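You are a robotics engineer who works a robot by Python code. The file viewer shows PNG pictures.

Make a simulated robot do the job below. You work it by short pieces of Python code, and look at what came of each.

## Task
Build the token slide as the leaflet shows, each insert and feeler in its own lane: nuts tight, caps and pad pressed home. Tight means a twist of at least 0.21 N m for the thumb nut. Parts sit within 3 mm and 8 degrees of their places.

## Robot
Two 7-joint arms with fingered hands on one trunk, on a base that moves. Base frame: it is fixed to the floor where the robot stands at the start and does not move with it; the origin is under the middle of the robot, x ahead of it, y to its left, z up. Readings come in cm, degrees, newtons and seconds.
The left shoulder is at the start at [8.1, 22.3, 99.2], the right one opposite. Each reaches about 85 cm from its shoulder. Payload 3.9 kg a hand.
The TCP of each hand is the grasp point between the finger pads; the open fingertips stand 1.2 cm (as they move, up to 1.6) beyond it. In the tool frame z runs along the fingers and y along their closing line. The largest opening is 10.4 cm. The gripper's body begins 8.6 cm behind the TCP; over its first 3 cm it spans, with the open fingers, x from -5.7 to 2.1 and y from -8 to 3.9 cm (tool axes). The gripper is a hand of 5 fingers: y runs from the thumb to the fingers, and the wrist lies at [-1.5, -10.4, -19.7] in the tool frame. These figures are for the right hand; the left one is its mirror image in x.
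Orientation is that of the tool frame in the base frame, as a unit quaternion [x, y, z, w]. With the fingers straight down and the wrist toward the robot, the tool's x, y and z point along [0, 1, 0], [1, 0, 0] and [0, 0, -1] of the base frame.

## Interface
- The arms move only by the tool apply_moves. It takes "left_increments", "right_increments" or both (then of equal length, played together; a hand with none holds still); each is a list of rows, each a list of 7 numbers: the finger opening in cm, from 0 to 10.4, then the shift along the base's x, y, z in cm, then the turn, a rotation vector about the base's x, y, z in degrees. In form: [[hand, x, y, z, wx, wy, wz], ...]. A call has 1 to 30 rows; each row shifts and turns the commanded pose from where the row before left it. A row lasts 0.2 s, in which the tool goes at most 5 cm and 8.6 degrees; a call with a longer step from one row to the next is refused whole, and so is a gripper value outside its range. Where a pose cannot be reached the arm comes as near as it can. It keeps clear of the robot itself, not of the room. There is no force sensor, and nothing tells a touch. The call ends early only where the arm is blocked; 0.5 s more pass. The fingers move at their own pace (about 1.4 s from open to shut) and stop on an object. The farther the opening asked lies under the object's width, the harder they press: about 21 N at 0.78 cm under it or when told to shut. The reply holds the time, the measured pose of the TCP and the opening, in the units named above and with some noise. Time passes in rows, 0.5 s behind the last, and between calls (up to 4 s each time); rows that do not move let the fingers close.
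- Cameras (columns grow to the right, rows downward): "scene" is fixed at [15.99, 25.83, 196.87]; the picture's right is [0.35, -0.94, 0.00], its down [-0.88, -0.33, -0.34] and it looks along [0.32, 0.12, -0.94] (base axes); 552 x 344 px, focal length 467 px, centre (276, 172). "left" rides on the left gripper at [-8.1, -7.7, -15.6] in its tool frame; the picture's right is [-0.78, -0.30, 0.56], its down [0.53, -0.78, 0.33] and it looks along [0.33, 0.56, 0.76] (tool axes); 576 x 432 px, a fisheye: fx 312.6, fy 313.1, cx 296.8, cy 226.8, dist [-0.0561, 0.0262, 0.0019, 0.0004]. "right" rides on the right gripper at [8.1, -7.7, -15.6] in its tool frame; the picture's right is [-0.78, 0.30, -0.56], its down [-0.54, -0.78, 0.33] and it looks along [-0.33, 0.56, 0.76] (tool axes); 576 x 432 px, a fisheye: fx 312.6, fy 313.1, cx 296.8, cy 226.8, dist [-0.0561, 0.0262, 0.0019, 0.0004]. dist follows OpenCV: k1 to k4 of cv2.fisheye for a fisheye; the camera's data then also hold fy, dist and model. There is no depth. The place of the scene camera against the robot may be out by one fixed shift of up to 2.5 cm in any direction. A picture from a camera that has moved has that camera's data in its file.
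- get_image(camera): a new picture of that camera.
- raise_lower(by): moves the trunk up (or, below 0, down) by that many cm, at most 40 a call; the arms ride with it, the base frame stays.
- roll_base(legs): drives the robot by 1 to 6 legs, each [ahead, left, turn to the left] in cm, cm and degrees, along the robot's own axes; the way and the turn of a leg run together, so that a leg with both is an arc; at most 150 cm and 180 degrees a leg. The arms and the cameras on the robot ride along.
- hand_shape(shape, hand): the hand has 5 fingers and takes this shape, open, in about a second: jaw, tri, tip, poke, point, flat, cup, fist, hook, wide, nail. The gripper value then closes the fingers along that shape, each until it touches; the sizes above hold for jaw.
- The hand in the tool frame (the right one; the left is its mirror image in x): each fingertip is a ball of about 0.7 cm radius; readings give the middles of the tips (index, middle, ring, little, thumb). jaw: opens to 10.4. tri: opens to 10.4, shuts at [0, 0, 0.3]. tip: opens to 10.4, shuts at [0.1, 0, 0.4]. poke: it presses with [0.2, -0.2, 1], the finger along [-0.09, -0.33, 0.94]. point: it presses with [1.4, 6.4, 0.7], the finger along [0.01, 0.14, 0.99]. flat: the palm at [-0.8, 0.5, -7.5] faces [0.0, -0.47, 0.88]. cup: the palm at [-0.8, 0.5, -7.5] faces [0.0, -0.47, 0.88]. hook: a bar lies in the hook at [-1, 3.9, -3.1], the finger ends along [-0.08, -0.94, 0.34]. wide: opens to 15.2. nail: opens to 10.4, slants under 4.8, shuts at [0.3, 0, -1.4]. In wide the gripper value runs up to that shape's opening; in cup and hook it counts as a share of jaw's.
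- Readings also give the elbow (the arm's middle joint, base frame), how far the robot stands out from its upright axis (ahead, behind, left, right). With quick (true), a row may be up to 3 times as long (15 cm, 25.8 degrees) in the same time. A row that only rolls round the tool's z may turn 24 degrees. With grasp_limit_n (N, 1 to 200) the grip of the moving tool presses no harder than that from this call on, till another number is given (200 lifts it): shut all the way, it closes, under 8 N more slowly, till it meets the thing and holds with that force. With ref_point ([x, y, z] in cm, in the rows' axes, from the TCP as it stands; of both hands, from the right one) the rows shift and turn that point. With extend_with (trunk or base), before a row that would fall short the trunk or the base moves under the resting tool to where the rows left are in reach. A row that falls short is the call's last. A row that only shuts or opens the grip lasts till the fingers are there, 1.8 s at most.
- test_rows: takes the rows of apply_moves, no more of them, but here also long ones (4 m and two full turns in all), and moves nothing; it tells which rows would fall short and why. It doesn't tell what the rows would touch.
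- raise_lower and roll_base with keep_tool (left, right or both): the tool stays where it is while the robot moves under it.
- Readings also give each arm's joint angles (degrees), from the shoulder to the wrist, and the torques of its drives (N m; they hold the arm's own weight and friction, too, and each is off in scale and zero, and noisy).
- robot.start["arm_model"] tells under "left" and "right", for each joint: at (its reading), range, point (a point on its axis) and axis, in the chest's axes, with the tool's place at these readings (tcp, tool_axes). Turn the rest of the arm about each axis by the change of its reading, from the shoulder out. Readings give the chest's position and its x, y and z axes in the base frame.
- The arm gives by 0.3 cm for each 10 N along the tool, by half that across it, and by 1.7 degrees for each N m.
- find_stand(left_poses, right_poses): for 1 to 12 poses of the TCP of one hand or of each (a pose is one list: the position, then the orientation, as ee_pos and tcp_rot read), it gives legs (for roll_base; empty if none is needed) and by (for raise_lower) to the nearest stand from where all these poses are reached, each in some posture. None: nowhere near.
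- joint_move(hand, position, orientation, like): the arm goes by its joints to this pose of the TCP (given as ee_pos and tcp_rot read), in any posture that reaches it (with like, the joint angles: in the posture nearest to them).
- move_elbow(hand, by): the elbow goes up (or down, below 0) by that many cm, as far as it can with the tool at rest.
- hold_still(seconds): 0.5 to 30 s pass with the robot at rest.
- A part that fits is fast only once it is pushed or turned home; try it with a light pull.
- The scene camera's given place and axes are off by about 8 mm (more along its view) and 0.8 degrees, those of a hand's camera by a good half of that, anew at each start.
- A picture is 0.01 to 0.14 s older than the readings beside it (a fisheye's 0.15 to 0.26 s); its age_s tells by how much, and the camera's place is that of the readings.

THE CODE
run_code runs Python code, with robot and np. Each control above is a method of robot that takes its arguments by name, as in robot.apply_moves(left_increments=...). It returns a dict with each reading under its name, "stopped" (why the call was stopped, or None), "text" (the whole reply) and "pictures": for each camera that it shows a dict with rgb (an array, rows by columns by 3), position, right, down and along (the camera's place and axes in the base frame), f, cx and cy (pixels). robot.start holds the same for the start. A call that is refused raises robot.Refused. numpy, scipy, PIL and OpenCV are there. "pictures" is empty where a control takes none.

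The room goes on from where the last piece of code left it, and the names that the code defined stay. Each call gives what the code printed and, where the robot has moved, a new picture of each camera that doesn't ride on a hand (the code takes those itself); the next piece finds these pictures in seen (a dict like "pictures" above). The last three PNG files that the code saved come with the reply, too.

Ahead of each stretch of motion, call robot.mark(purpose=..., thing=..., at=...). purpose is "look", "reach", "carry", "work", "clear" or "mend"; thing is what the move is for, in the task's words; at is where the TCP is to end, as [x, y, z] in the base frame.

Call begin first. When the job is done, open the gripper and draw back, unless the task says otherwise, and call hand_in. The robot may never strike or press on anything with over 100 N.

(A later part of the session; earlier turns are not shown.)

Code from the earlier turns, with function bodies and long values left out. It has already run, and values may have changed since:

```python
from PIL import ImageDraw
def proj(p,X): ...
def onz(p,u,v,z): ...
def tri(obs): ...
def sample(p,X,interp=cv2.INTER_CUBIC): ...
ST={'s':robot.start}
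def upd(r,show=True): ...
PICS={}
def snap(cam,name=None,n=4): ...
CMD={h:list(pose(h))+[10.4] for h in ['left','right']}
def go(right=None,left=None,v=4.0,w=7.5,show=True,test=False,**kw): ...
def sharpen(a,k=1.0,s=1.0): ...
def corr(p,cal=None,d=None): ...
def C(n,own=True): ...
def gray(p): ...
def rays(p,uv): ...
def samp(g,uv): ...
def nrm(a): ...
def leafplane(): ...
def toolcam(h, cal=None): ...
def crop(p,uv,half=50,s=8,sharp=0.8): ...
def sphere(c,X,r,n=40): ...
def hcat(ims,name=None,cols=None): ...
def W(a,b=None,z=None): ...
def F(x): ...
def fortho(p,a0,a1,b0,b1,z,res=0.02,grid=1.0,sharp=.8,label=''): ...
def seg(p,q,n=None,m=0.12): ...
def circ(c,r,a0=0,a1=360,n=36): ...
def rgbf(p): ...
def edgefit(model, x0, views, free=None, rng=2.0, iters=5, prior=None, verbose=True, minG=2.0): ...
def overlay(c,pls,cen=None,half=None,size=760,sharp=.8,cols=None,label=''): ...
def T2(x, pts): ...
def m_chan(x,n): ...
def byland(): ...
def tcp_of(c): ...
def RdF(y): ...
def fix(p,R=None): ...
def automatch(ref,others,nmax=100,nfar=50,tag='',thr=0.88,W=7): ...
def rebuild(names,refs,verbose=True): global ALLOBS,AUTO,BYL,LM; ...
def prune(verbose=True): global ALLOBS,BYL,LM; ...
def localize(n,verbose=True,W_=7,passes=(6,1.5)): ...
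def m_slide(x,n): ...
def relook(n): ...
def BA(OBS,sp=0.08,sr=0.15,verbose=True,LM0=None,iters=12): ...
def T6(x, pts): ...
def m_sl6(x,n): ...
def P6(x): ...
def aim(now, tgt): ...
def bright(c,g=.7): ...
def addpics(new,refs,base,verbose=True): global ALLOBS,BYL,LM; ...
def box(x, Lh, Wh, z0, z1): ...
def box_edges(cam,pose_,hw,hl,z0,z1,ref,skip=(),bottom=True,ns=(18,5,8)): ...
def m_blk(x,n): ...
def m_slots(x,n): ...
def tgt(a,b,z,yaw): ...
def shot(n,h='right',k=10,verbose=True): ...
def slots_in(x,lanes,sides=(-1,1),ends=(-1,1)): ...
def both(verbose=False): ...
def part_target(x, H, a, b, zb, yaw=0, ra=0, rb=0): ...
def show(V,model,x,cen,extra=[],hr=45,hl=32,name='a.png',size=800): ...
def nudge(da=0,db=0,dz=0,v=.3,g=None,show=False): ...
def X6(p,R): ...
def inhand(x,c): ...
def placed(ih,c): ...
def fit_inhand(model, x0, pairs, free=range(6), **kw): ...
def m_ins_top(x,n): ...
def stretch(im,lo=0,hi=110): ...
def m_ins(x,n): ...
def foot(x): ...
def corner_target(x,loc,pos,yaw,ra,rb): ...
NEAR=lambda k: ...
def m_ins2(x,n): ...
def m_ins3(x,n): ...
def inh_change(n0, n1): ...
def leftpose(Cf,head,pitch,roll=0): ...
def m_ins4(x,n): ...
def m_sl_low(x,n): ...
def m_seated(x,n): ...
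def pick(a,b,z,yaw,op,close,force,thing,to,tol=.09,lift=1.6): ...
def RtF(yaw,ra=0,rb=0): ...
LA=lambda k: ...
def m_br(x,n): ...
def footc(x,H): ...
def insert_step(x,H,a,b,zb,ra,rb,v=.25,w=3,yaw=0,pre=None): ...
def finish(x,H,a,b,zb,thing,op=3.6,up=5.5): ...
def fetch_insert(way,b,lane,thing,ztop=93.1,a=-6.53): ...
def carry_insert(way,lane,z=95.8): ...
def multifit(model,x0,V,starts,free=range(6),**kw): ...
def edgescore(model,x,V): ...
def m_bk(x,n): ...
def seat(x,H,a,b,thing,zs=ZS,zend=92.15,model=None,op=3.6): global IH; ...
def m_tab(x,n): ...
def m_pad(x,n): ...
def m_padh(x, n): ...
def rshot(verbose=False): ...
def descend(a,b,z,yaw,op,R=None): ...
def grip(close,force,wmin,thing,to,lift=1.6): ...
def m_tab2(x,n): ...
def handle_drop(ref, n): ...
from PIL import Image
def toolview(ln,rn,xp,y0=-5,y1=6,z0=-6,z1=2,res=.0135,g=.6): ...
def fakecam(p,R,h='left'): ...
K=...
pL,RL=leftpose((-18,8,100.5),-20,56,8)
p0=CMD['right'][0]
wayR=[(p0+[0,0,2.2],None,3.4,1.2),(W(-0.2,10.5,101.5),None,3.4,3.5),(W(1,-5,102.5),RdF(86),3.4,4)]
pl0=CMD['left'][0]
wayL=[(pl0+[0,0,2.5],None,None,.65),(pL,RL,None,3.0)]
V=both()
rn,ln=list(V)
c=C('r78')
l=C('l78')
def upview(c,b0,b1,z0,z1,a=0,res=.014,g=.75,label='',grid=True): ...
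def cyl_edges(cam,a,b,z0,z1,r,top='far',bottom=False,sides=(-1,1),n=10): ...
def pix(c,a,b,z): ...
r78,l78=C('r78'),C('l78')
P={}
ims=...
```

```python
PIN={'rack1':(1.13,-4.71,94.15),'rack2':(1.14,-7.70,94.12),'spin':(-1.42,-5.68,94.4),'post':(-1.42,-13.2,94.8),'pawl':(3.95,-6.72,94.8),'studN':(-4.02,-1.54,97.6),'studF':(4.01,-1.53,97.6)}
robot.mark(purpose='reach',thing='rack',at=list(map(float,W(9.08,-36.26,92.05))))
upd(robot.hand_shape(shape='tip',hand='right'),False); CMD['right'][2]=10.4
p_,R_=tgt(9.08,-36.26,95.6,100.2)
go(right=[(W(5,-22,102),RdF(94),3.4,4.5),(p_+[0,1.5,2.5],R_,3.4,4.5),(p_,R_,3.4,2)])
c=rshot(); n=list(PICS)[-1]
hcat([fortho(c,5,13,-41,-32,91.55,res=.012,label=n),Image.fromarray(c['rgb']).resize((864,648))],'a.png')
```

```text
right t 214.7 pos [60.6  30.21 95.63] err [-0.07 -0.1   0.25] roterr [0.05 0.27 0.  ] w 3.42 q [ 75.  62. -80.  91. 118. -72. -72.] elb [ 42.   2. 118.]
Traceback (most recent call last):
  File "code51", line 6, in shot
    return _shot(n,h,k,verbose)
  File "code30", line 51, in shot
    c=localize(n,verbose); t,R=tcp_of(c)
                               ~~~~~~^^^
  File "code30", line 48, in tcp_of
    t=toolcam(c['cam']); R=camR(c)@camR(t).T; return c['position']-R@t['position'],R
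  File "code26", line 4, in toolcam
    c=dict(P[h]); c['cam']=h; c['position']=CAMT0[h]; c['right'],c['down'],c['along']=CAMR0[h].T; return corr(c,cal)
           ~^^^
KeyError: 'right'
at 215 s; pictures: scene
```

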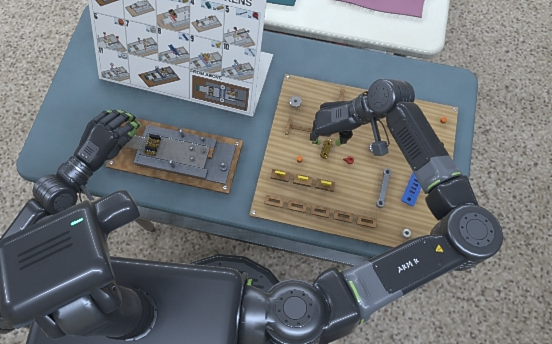

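```python
import types,dis,builtins
used={}
def gl(co):
    s={i.argval for i in dis.get_instructions(co) if i.opname=='LOAD_GLOBAL'}
    for k in co.co_consts:
        if isinstance(k,types.CodeType): s|=gl(k)
    return s
for k_,f_ in list(globals().items()):
    if isinstance(f_,types.FunctionType) and f_.__globals__ is globals():
        for g_ in gl(f_.__code__):
            if g_ in globals() and not isinstance(globals()[g_],(types.FunctionType,types.ModuleType,type)): used.setdefault(g_,[]).append(k_)
print(used)
print({h:list(robot.start['pictures'][h].keys()) for h in robot.start['pictures']})
```

```text
{'AM': ['fk_chest', 'ik'], 'R0': ['Rd', 'best_view', 'leftpose'], 'ST': ['upd', 'pose', 'best_view', 'shot', '_shot', 'both', 'pick', 'rshot', 'grip'], 'PICS': ['snap', 'C', 'BA', 'automatch', 'f', 'localize', 'relook', 'addpics', 'inh_change', 'handle_drop', 'toolview'], 'robot': ['snap', 'go', 'f', 'shot', 'pick', 'finish', 'fetch_insert', 'grip'], 'CMD': ['sync', 'plan', 'go', 'aim', '_shot', 'nudge', 'pick', 'grip'], 'ln': ['LP', 'best_view'], 'BL': ['LP', 'best_view', 'leaf'], 'e1': ['LP', 'best_view', 'leaf'], 'e2': ['LP', 'best_view', 'leaf'], 'HP': ['best_view'], 'CAMT': ['best_view', 'leftpose'], 'MASKR': ['best_view'], 'DPIC': ['C', 'BA', 'localize', '_shot'], 'CAL': ['corr', 'BA'], 'TIPOBS': ['BA'], 'HANDR': ['valid_mask'], 'LM': ['leafplane', 'automatch', 'byland', 'localize', 'rebuild', 'prune', 'addpics'], 'LN': ['automatch', 'localize'], 'P': ['toolcam'], 'CAMT0': ['toolcam'], 'CAMR0': ['toolcam'], 'O': ['W', 'F'], 'RF': ['W', 'F', 'relook', 'P6', '_shot', 'both', 'nudge', 'X6', 'RtF', 'finish', 'fetch_insert', 'carry_insert', 'seat', 'rshot'], 'ALLOBS': ['byland', 'rebuild', 'prune', 'addpics'], 'BYL': ['localize'], 'TH': ['RdF', 'relook', '_shot',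 'leftpose'], 'ERR': ['fix', 'relook', 'aim', '_shot', 'both', 'finish', 'fetch_insert', 'carry_insert', 'seat', 'rshot'], 'OM': ['rebuild'], 'AUTO': ['rebuild'], 'SL': ['m_sl6'], 'VW': ['m_blk', 'm_pad'], 'REF': ['m_blk', 'm_pad'], 'CNT': ['both', 'pick', 'fetch_insert', 'rshot'], 'IH': ['insert_step'], 'Vv': ['m'], 'name': ['m']}
{'scene': ['position', 'right', 'down', 'along', 'f', 'cx', 'cy', 'age_s', 'rgb'], 'right': ['position', 'right', 'down', 'along', 'f', 'cx', 'cy', 'fy', 'dist', 'model', 'age_s', 'rgb'], 'left': ['position', 'right', 'down', 'along', 'f', 'cx', 'cy', 'fy', 'dist', 'model', 'age_s', 'rgb']}
at 215 s; pictures: none, as the robot has not moved
```

```python
P={h:dict(robot.start['pictures'][h]) for h in ('left','right','scene')}
print(F(tcp_of(C('r78'))[0]))
c=rshot(); n=list(PICS)[-1]
hcat([fortho(c,5,13,-41,-32,91.55,res=.012,label=n),Image.fromarray(c['rgb']).resize((864,648))],'a.png')
```

```text
[  0.88  -5.13 102.72]
r80 lm 261 tcp [  9.14 -36.33  95.57] seen-cmd [-0.06 -0.2   0.19] w 3.42
at 215 s; pictures: a.png
```

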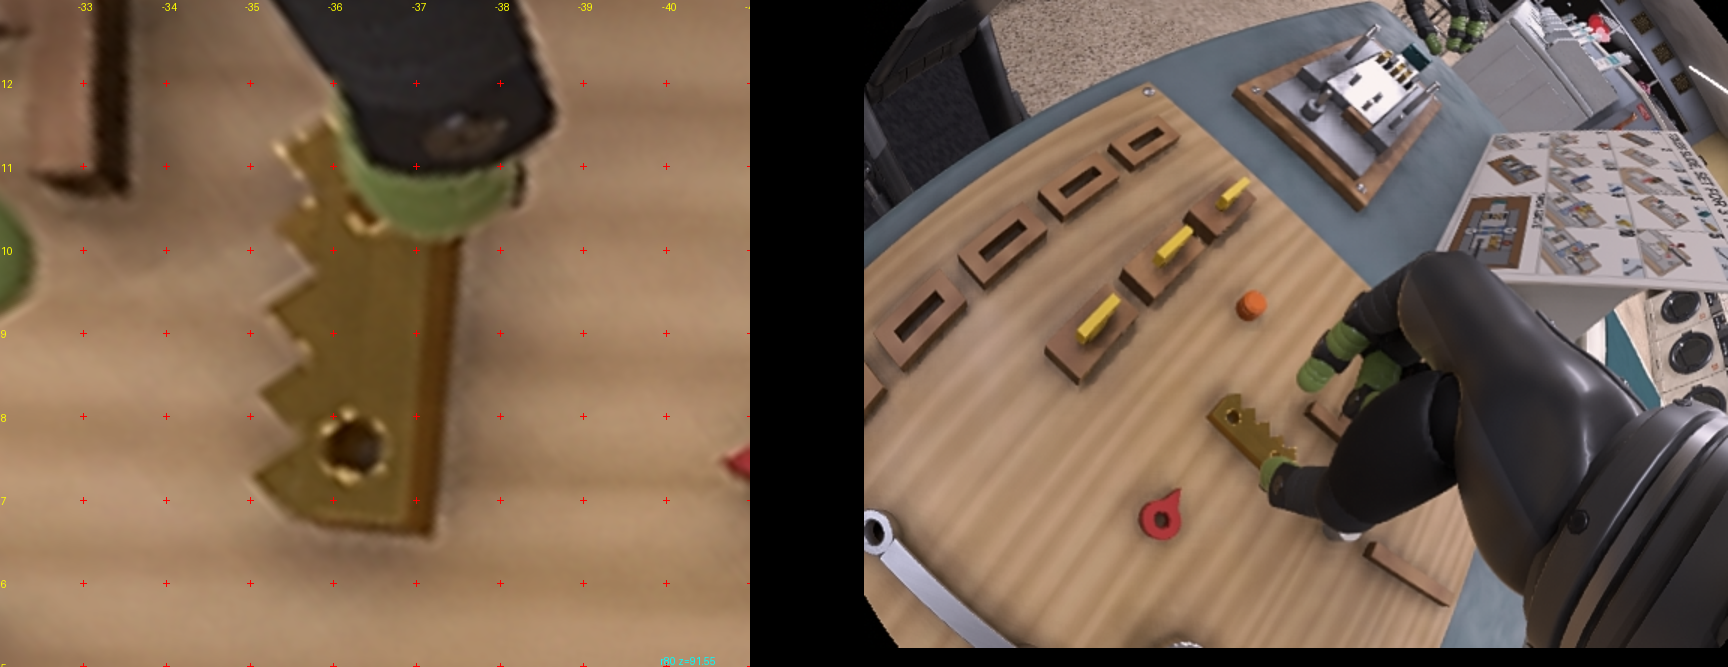

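```python
def rack_pts(x):
    bk,rt,tp,hl,hr,th=x[6:12]; pit=hl*2/5
    E={}
    E['back']=seg((bk,-hl,0),(bk,hl,0),16,.15); E['backB']=seg((bk,-hl,-th),(bk,hl,-th),16,.15)
    for s in (-1,1):
        E['end%+d'%s]=seg((bk,s*hl,0),(rt,s*hl,0),6,.15); E['endB%+d'%s]=seg((bk,s*hl,-th),(rt,s*hl,-th),6,.15)
        E['hole%+d'%s]=circ((0,s*1.5,0),hr,0,340,14)
        E['v%+d'%s]=seg((bk,s*hl,0),(bk,s*hl,-th),4,.12)
    for k in range(5):
        vc=(k-2)*pit
        for s in (-1,1): E['t%d%+d'%(k,s)]=seg((tp,vc,0),(rt,vc+s*pit/2,0),4,.15)
    return E
SEL={}
def m_rack(x,n):
    E=rack_pts(x); return [T6(x,E[k]) for k in E if SEL[n](k)]
top=lambda k: 'B' not in k and k[0]!='v'
SEL={'r6':lambda k: top(k) and k not in('end+1','hole+1'),'r5':lambda k: top(k) and k[0]!='t' or k=='backB','r4':lambda k: top(k) and k[0]!='t',
     'r80':lambda k: k in ('end+1','hole+1','t4+1','t4-1','t3+1','t3-1','t2+1','t2-1','t1+1','t1-1','v+1')}
Vv={n:C(n) for n in SEL}
xr=edgefit(m_rack,[9.15,-36.35,91.55,85.2,0,0,-.7,.62,1.2,2.4,.35,.8],Vv,free=[0,1,2,3,6,7,8,9,10,11],rng=1.5)
SEL_=dict(SEL); SEL={n:(lambda k:k[:4]!='endB') for n in Vv}
hcat([overlay(Vv[n],m_rack(xr,n),size=440,label=n) for n in Vv],'a.png')
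```

```text
fit [  9.13 -36.36  91.54  84.46   0.     0.    -0.69   0.63   1.21   2.43   0.34   0.81] sd [0.01 0.01 0.02 0.2  0.01 0.03 0.03 0.01 0.01 0.07] rms 0.35
at 215 s; pictures: a.png
```

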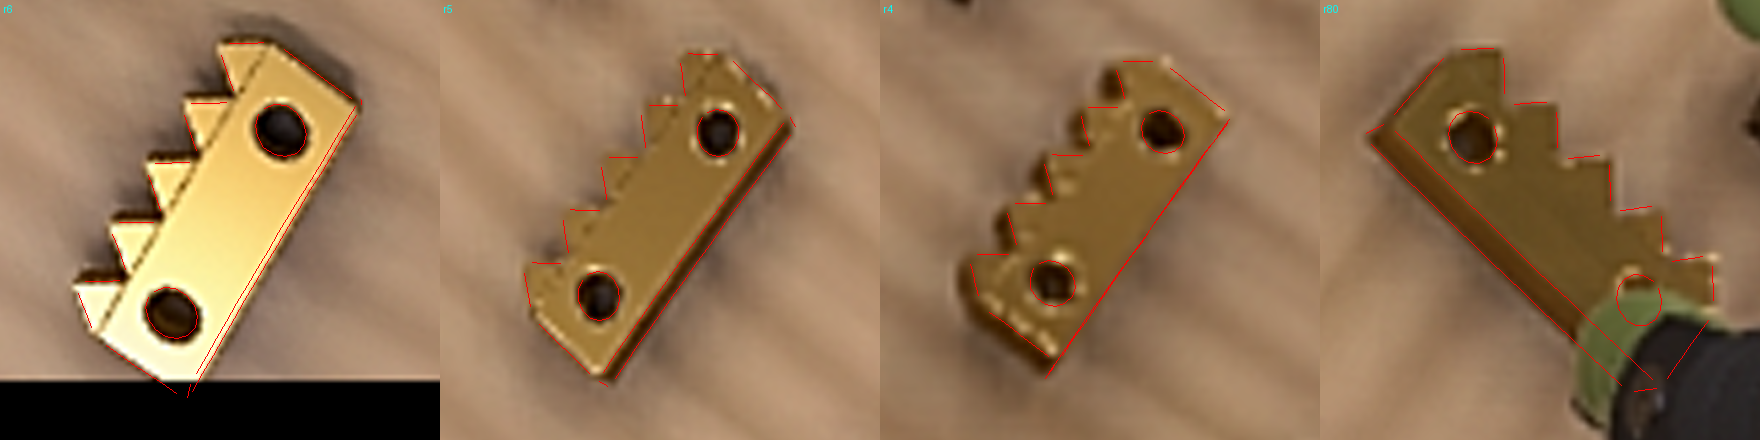

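```python
c=descend(9.065,-36.2,91.98,99.2,2.9); n=list(PICS)[-1]
SEL[n]=lambda k:k[:4]!='endB'
hcat([overlay(c,m_rack(xr,n),size=700,half=60,label=n),fortho(c,5,13,-41,-32,91.55,res=.012,label=n)],'a.png')
```

```text
r81 lm 244 tcp [  9.05 -36.22  92.03] seen-cmd [-0.07 -0.21  0.24] w 2.78
 off [-0.01 -0.02  0.05]
at 217 s; pictures: scene, a.png
```

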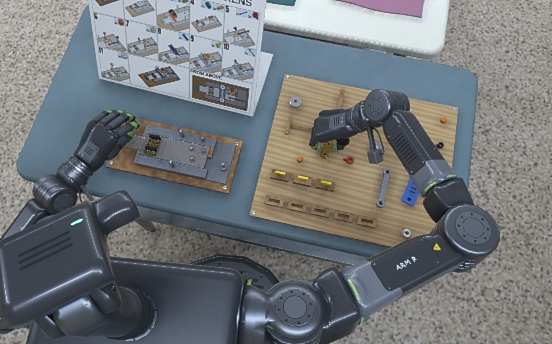

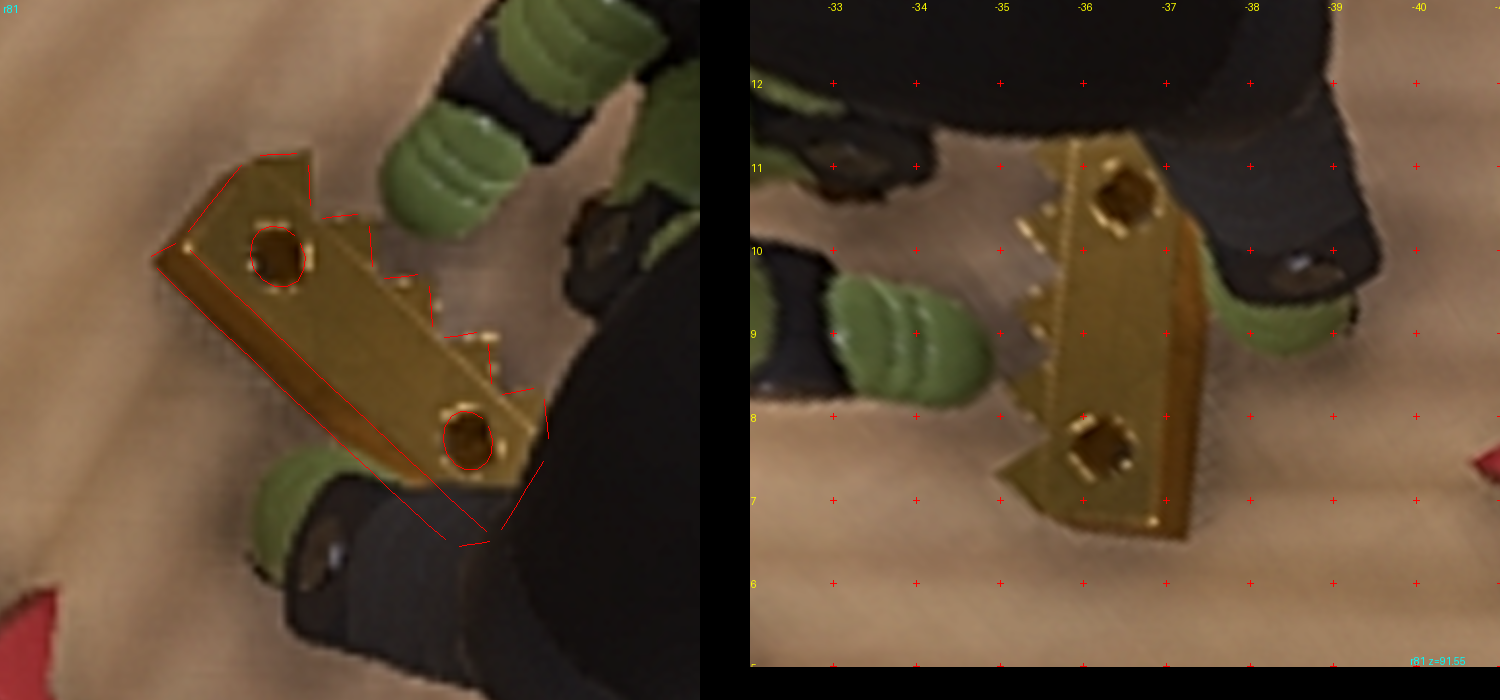

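```python
way=grip(0.3,10,0.9,'rack',W(1.3,-6.1,94.3))
go(right=way,show=False)
c=rshot(); n=list(PICS)[-1]
SEL[n]=lambda k: k in ('end+1','hole+1','hole-1','t4+1','t4-1','t3+1','t1+1','t1-1','v+1')
x0=xr.copy(); x0[2]+=1.6
Vv={n:c}
x=multifit(m_rack,x0,Vv,[np.array([0,0,0,d,0,0]) for d in (-4,0,4,8,12)],rng=2.5,prior=[.5,.5,.1,10,5,5]+[1]*6)
SEL[n]=lambda k:k[:4]!='endB'
hcat([overlay(c,m_rack(x,n),size=700,half=60,label=n),fortho(c,5,13,-41,-32,93.1,res=.012,label=n)],'a.png')
```

```text
closed 1.31 [0.13, 1.21, 0.33] [0.0, -1.55, 0.28]
r82 lm 249 tcp [  9.18 -36.14  93.64] seen-cmd [ 0.05 -0.13  0.26] w 1.27
best 0.51 [  9.36 -36.18  92.96  81.8   -8.61  -4.25]
at 220 s; pictures: scene, a.png
```

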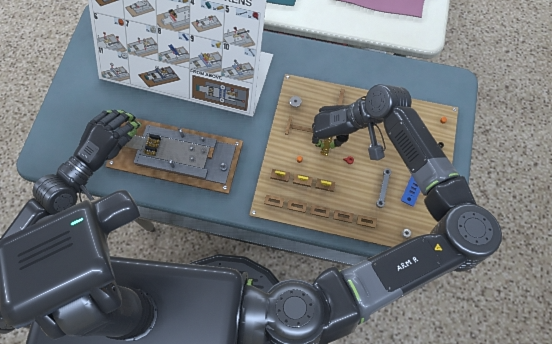

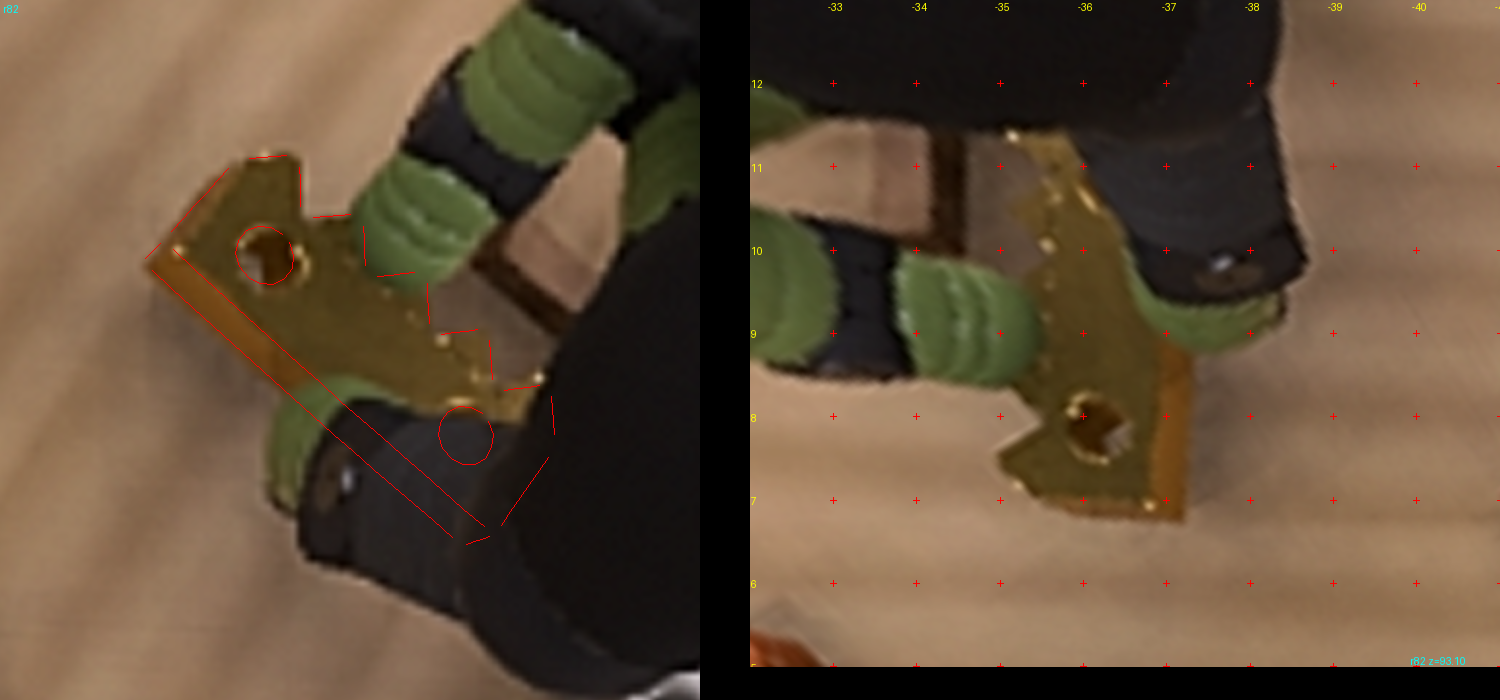

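```python
def m_rack_in(x,n):
    E=rack_pts(x)
    if n[0]=='r':
        L=[E[k] for k in ('hole+1','t4+1','t4-1','t3+1','t1+1','t1-1','v+1','endB+1','end+1')]+[E['back'][10:],E['backB'][10:]]
    else: L=[E[k] for k in SELL]
    return [T6(x,e) for e in L]
c=rshot(); n=list(PICS)[-1]; Vv={n:c}
x=multifit(m_rack_in,x0,Vv,[np.array([0.15,0.05,0,d,r_,0]) for d in (-3,0,3) for r_ in (-8,0,8)],rng=2.0,prior=[.5,.5,.15,10,10,10]+[1]*6)
x=edgefit(m_rack_in,x,Vv,free=range(6),rng=1.2,prior=[.5,.5,.15,10,10,10]+[1]*6)
q=dict(c); q['rgb']=(255*(c['rgb']/255.)**.7).astype(np.uint8)
hcat([overlay(q,m_rack_in(x,n),size=800,half=45,label=n),overlay(q,[T6(x,E_) for E_ in [np.zeros((2,3))]],cen=T6(x,[0,.3,0]),size=800,half=45,label=n)],'a.png')
```

```text
r83 lm 248 tcp [  9.18 -36.14  93.64] seen-cmd [ 0.05 -0.14  0.26] w 1.27
best 0.55 [  9.28 -36.34  93.27  83.25  -7.3   -1.61]
fit [  9.27 -36.34  93.28  82.64  -8.23  -1.25  -0.69   0.63   1.21   2.43   0.34   0.81] sd [0.04 0.07 0.12 0.79 1.35 1.84] rms 0.34
at 220 s; pictures: a.png
```

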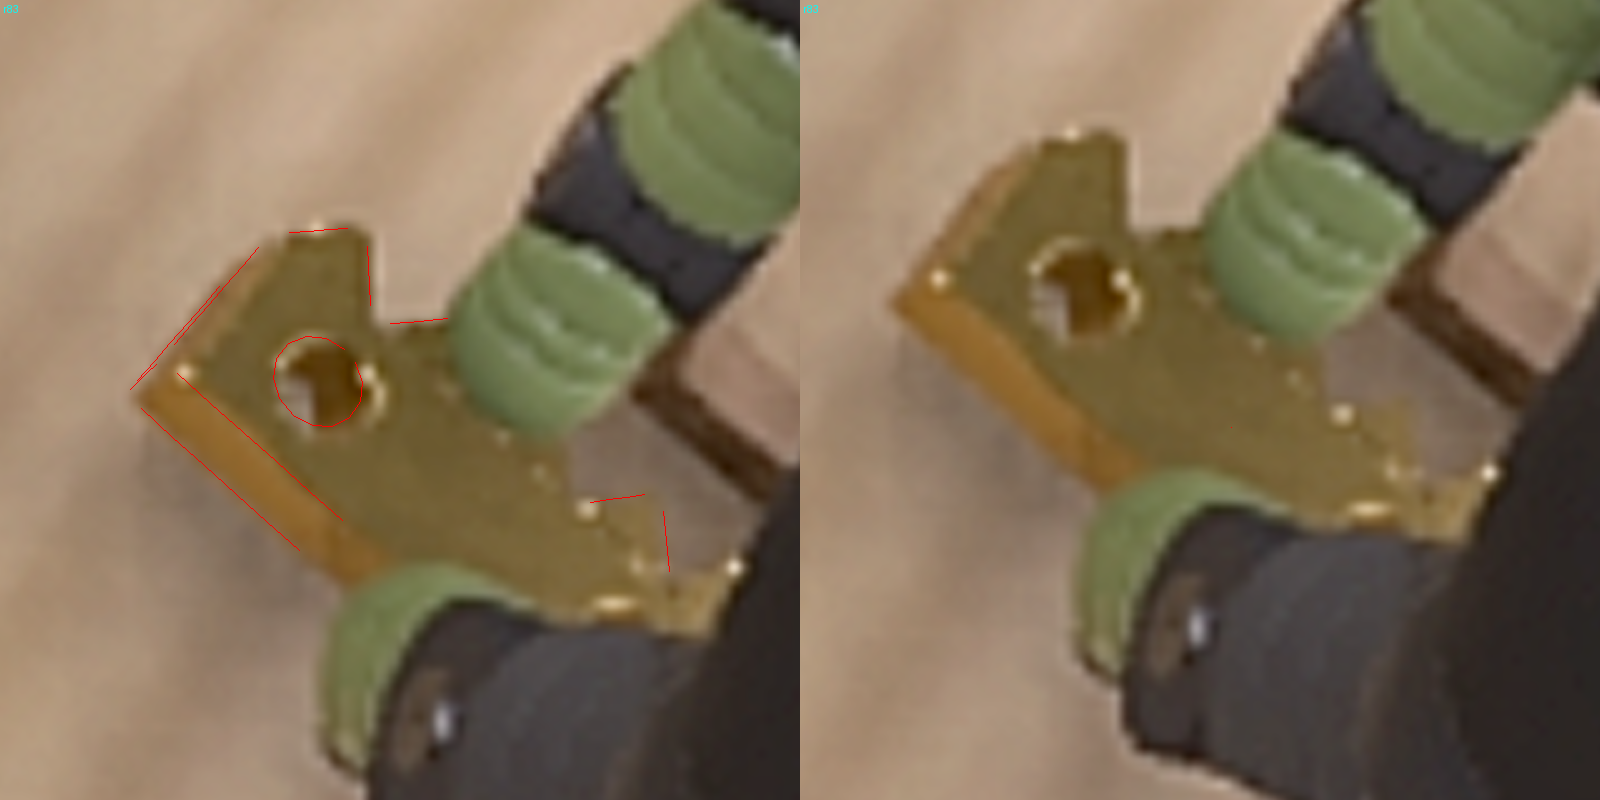

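```python
IH=inhand(x,c)
p_,R_=tgt(1.3,-6.1,96.6,16)
go(right=[(W(8.5,-33,98),RdF(92),None,2.5),(W(4,-20,100.5),RdF(55),None,3.2),(p_+[0,-1.5,2.5],RdF(20),None,3.2),(p_,R_,None,1.2)])
V=both(); rn,lnm=list(V); x=np.r_[placed(IH,V[rn]),x[6:]]; print(x)
hcat([upview(V[lnm],-11,-1,92.5,98.5,1.0,.0125,label=lnm),fortho(V[rn],-3,5,-11,-1,96.1,res=.0125,label=rn)],'a.png')
```

```text
right t 223.8 pos [48.54 59.06 96.6 ] err [-0.14 -0.06  0.26] roterr [ 0.04 -0.18  0.04] w 0.41 q [ 81.  17. -91. 118.  42. -93.  91.] elb [ 51.  25. 116.]
pic 84 lm 245 172 tcp(F) [ 1.2  -5.91 96.72] seen-cmd [-0.05  0.05  0.38] w 0.41
[ 1.02 -6.03 96.36 -0.3  -8.72 -1.71 -0.69  0.63  1.21  2.43  0.34  0.81]
at 224 s; pictures: scene, a.png
```

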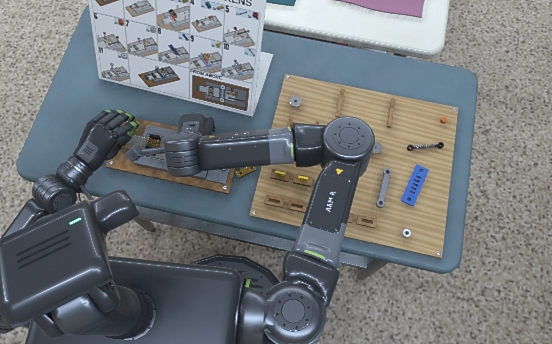

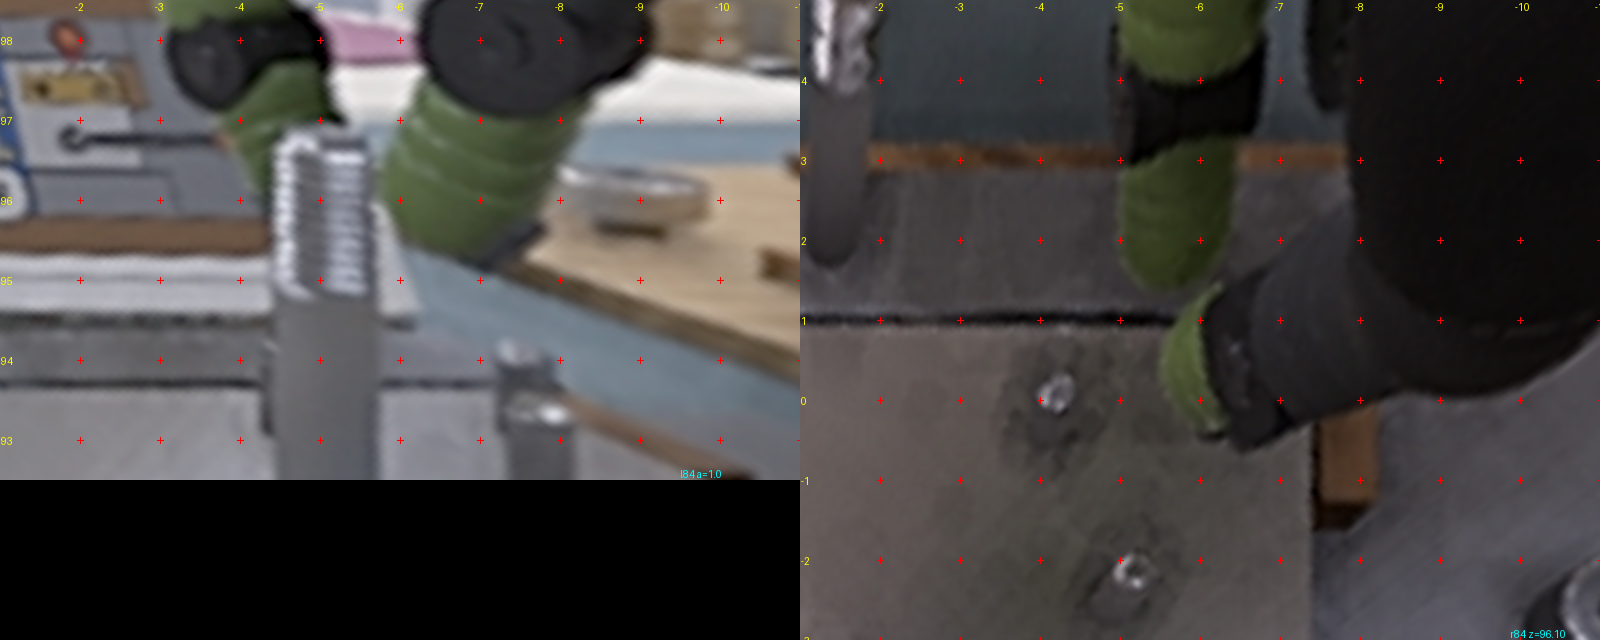

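```python
s=snap('scene','s5',10)
sc=C('s5') if False else s
im,_=crop(s,(245,168),40,10)
hcat([im,Image.fromarray(V[rn]['rgb']).resize((864,648))],'a.png')
Image.fromarray(V[lnm]['rgb']).resize((1152,864)).save('b.png')
print(F(onz(corr(s),245,169,90)))
```

```text
[  0.04 -18.01  90.  ]
at 224 s; pictures: a.png, b.png
```

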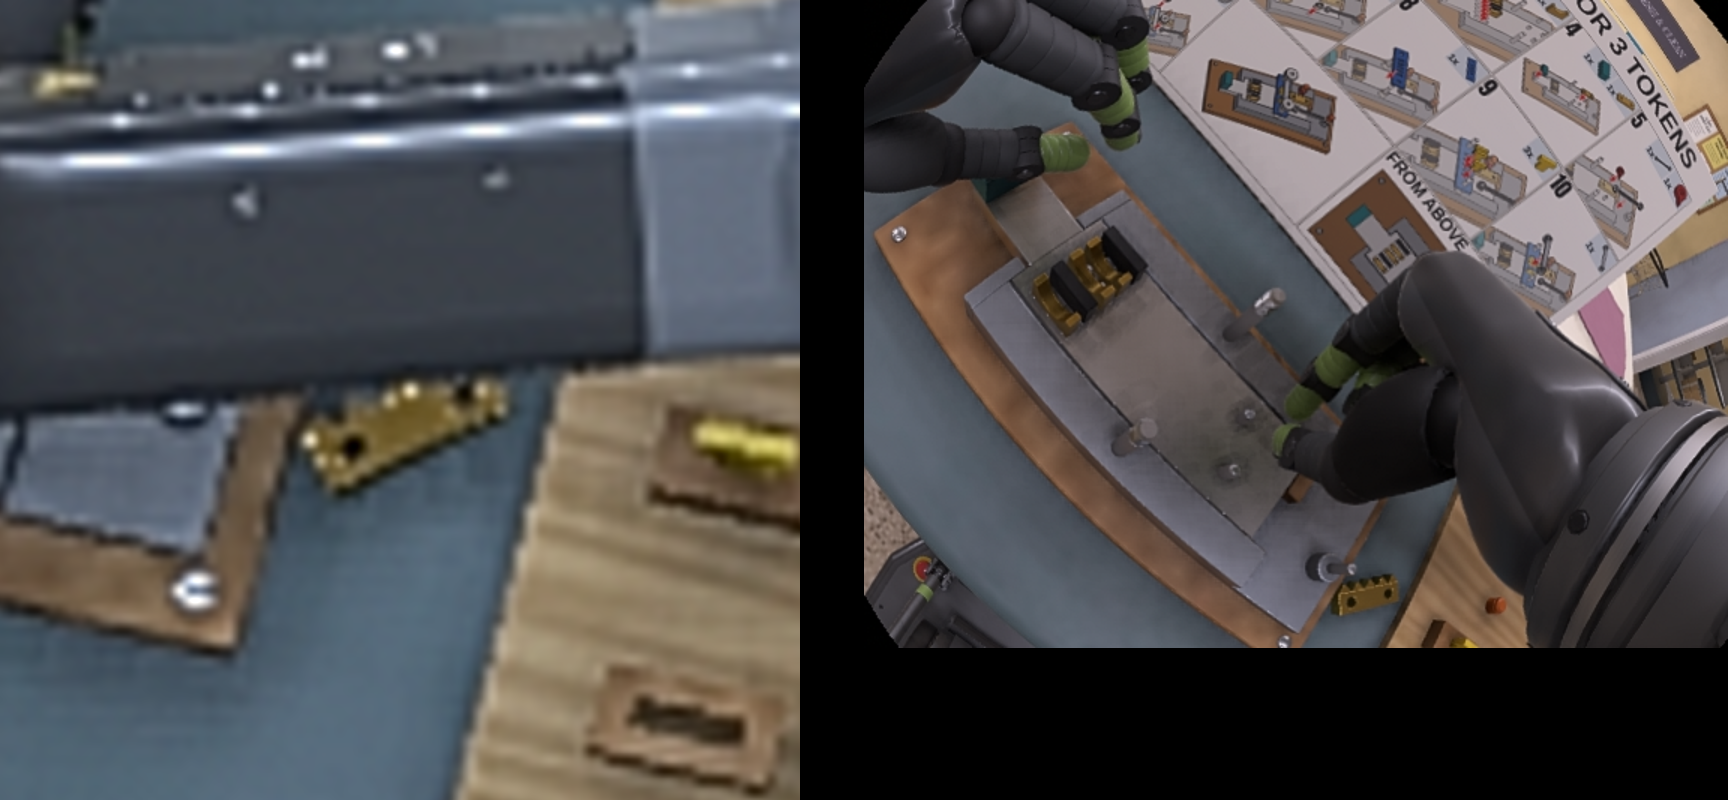

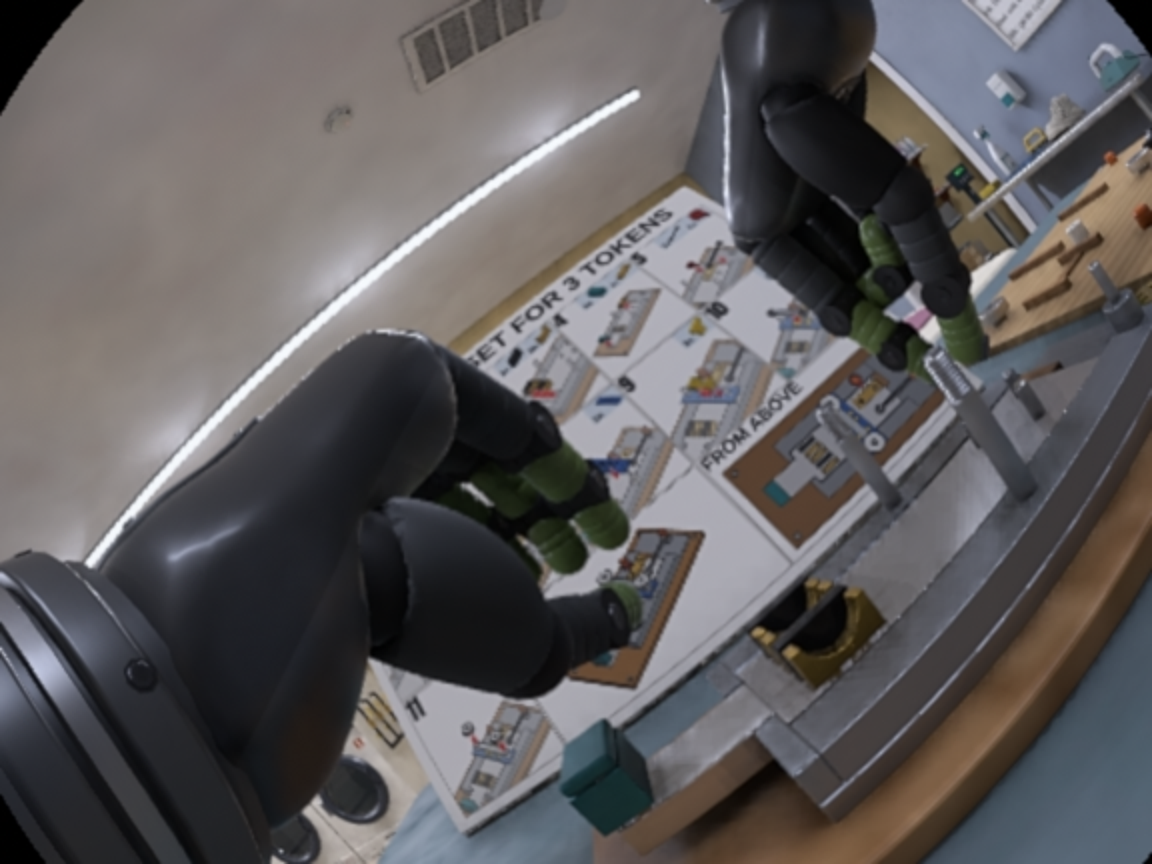

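```python
r84=C('r84'); s5=C('s5')
hcat([fortho(r84,-6,6,-24,-11,90.8,res=.015,label='r84'),fortho(s5,-6,6,-24,-11,90.8,res=.015,label='s5')],'a.png')
hcat([fortho(C(n),-8,9,-25,-11,90.0,res=.024,label=n) for n in ('r78','r80','r3')],'b.png')
```

```text
at 224 s; pictures: a.png, b.png
```

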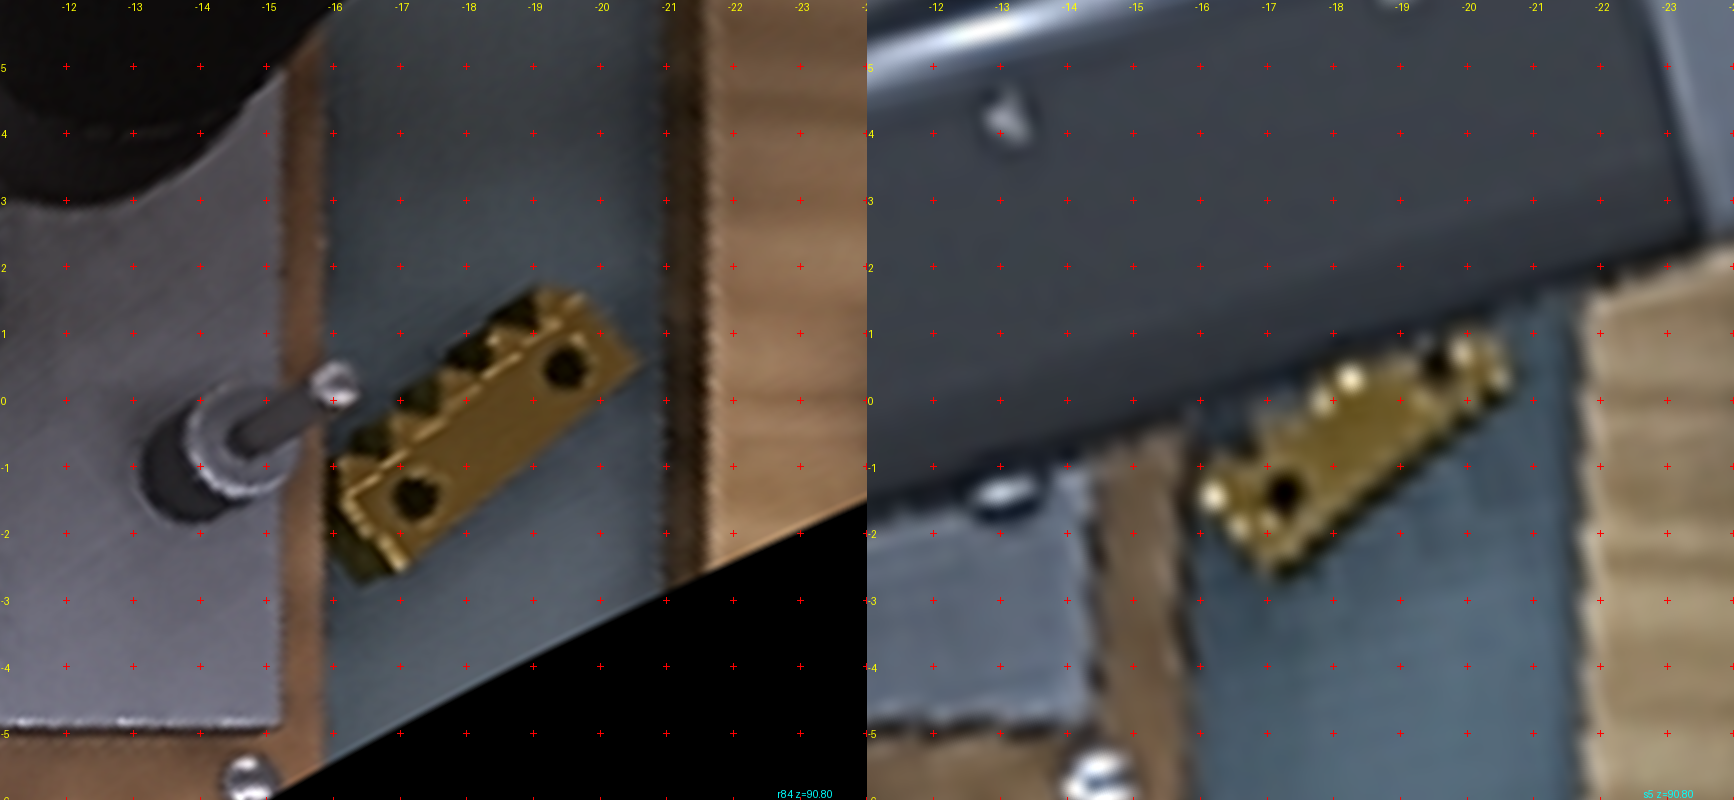

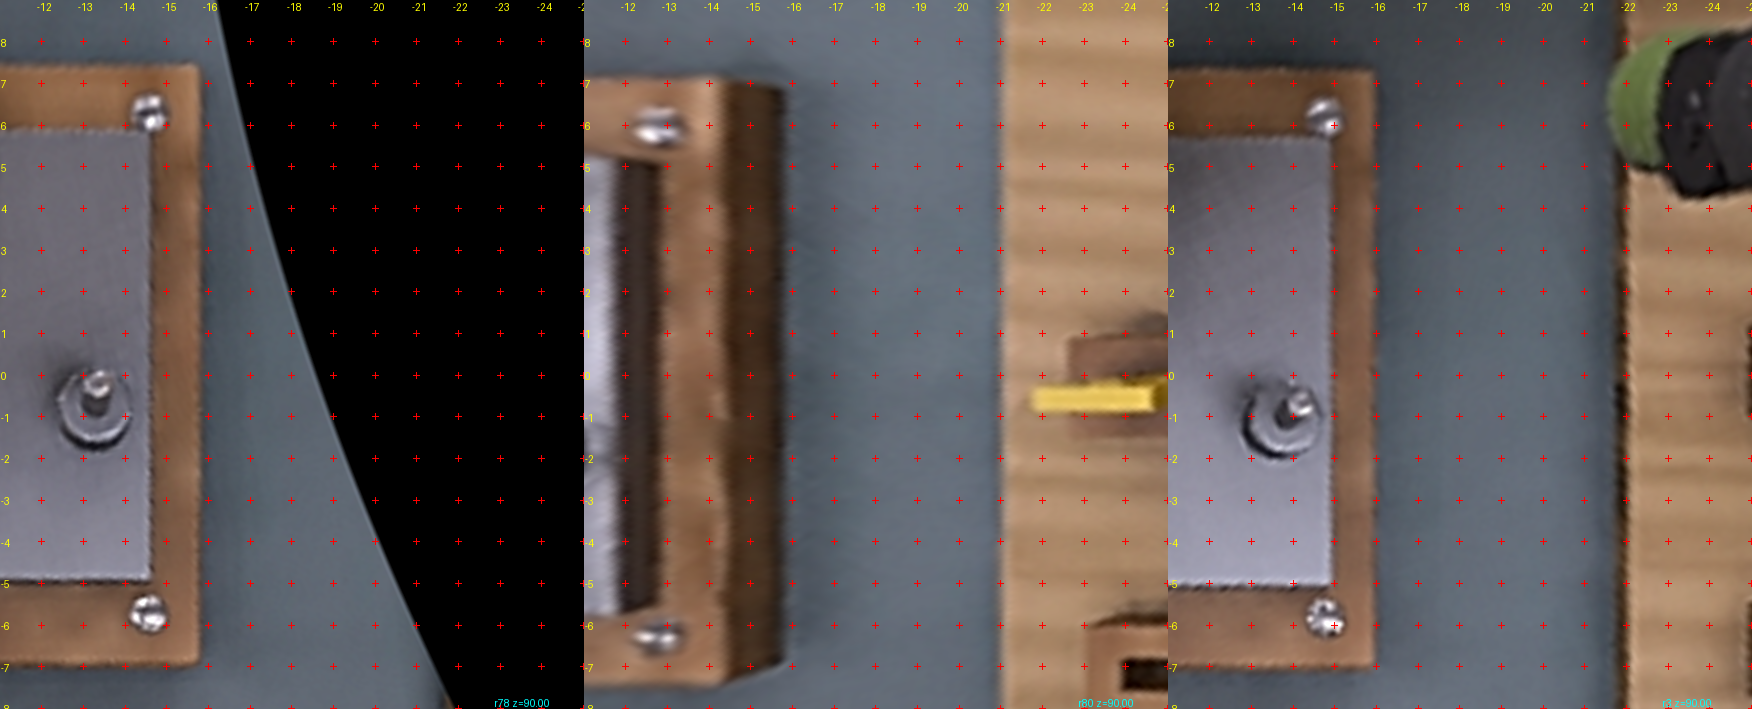

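```python
robot.mark(purpose='mend',thing='rack that slipped out',at=list(map(float,W(-0.4,-18.25,90.4))))
p_,R_=tgt(0,-12,99,40)
go(right=[(CMD['right'][0]+[0,0,1.5],None,2,2),(p_,R_,2.9,3)],show=False)
r=robot.hand_shape(shape='nail',hand='right'); upd(r,False); CMD['right'][2]=10.4; print(r['right_fingertips'])
p_,R_=tgt(-0.2,-14.5,97.5,40)
go(right=[(p_,R_,2.9,.45)],show=False)
V=both(); rn,lnm=list(V); print(ST['s']['right_fingertips'])
hcat([toolview(lnm,rn,.3),Image.fromarray(V[rn]['rgb']).resize((864,648))],'a.png')
```

```text
[[-0.05, 5.72, 0.21], [-0.92, -0.27, -4.79], [-2.47, -0.67, -5.53], [-3.63, -0.85, -6.14], [-0.03, -5.93, 0.19]]
pic 85 lm 252 190 tcp(F) [ -0.15 -14.63  97.49] seen-cmd [ 0.01 -0.08  0.36] w 2.88
[[0.25, 2.2, -1.38], [-0.87, -0.31, -4.68], [-2.45, -0.69, -5.53], [-3.58, -0.83, -6.12], [0.16, -2.28, -1.49]]
at 229 s; pictures: scene, a.png
```

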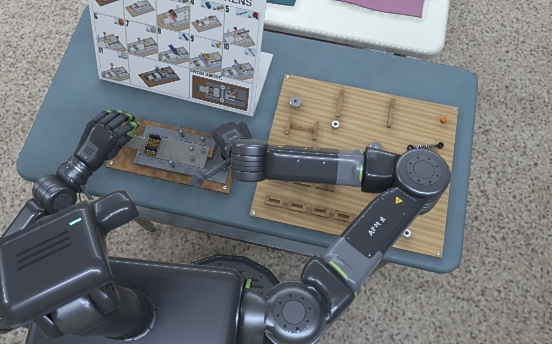

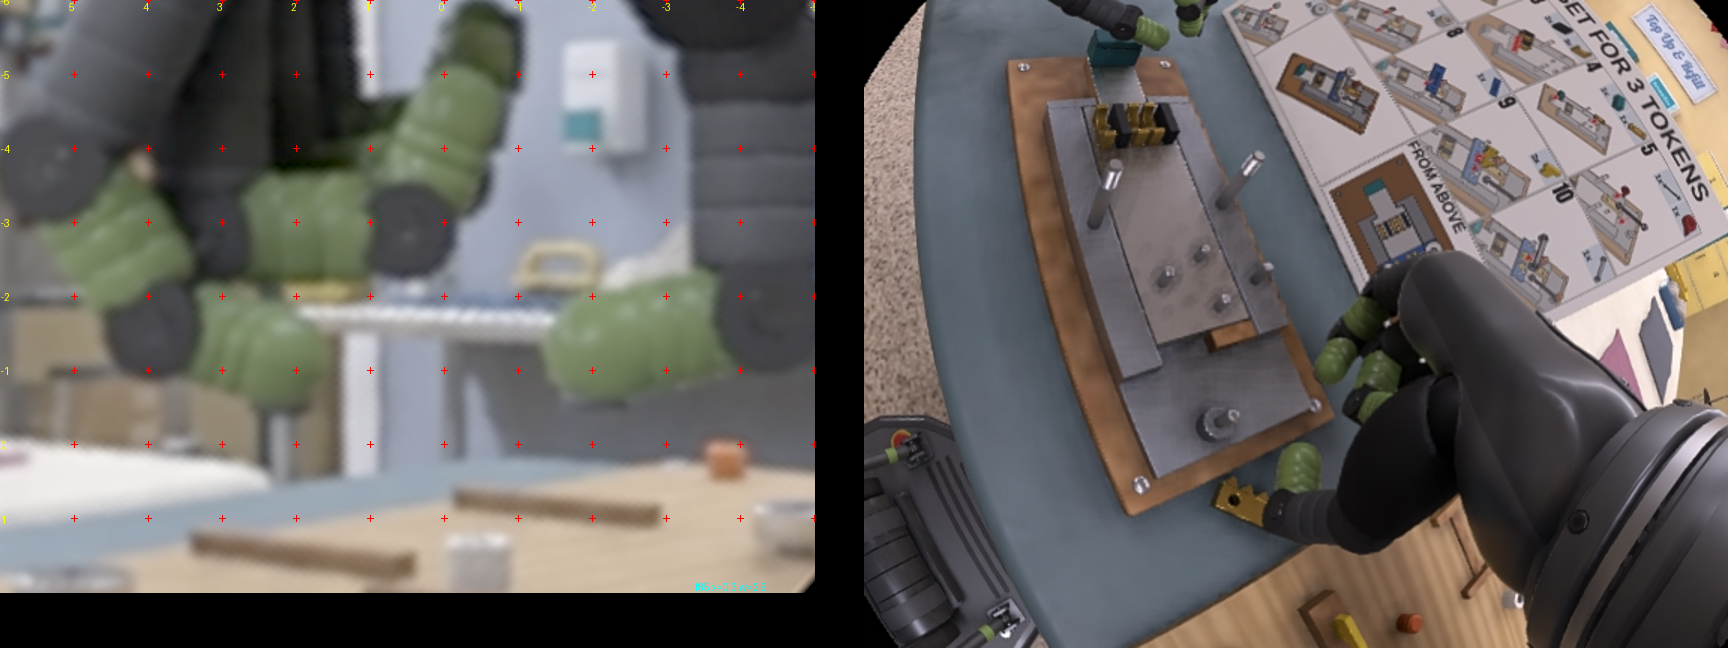

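```python
r=robot.hand_shape(shape='tip',hand='right'); upd(r,False); CMD['right'][2]=10.4
p_,R_=tgt(-0.77,-18.2,93.6,48)
go(right=[(tgt(-0.6,-17.5,97,46)[0],R_,2.5,.6),(p_,R_,2.5,1.7)],show=False)
c=rshot(); n=list(PICS)[-1]; print(ST['s']['right_fingertips'])
hcat([fortho(c,-5,4,-23,-14,90.8,res=.012,label=n),fortho(C('r85'),-5,4,-23,-14,90.8,res=.012,label='r85')],'a.png')
```

```text
r86 lm 234 tcp [ -0.89 -18.25  93.58] seen-cmd [-0.12 -0.13  0.34] w 2.36
[[0.02, 1.9, 0.42], [-0.88, -0.4, -4.69], [-2.45, -0.69, -5.53], [-3.65, -0.81, -6.26], [0.05, -2.01, 0.28]]
at 233 s; pictures: scene, a.png
```

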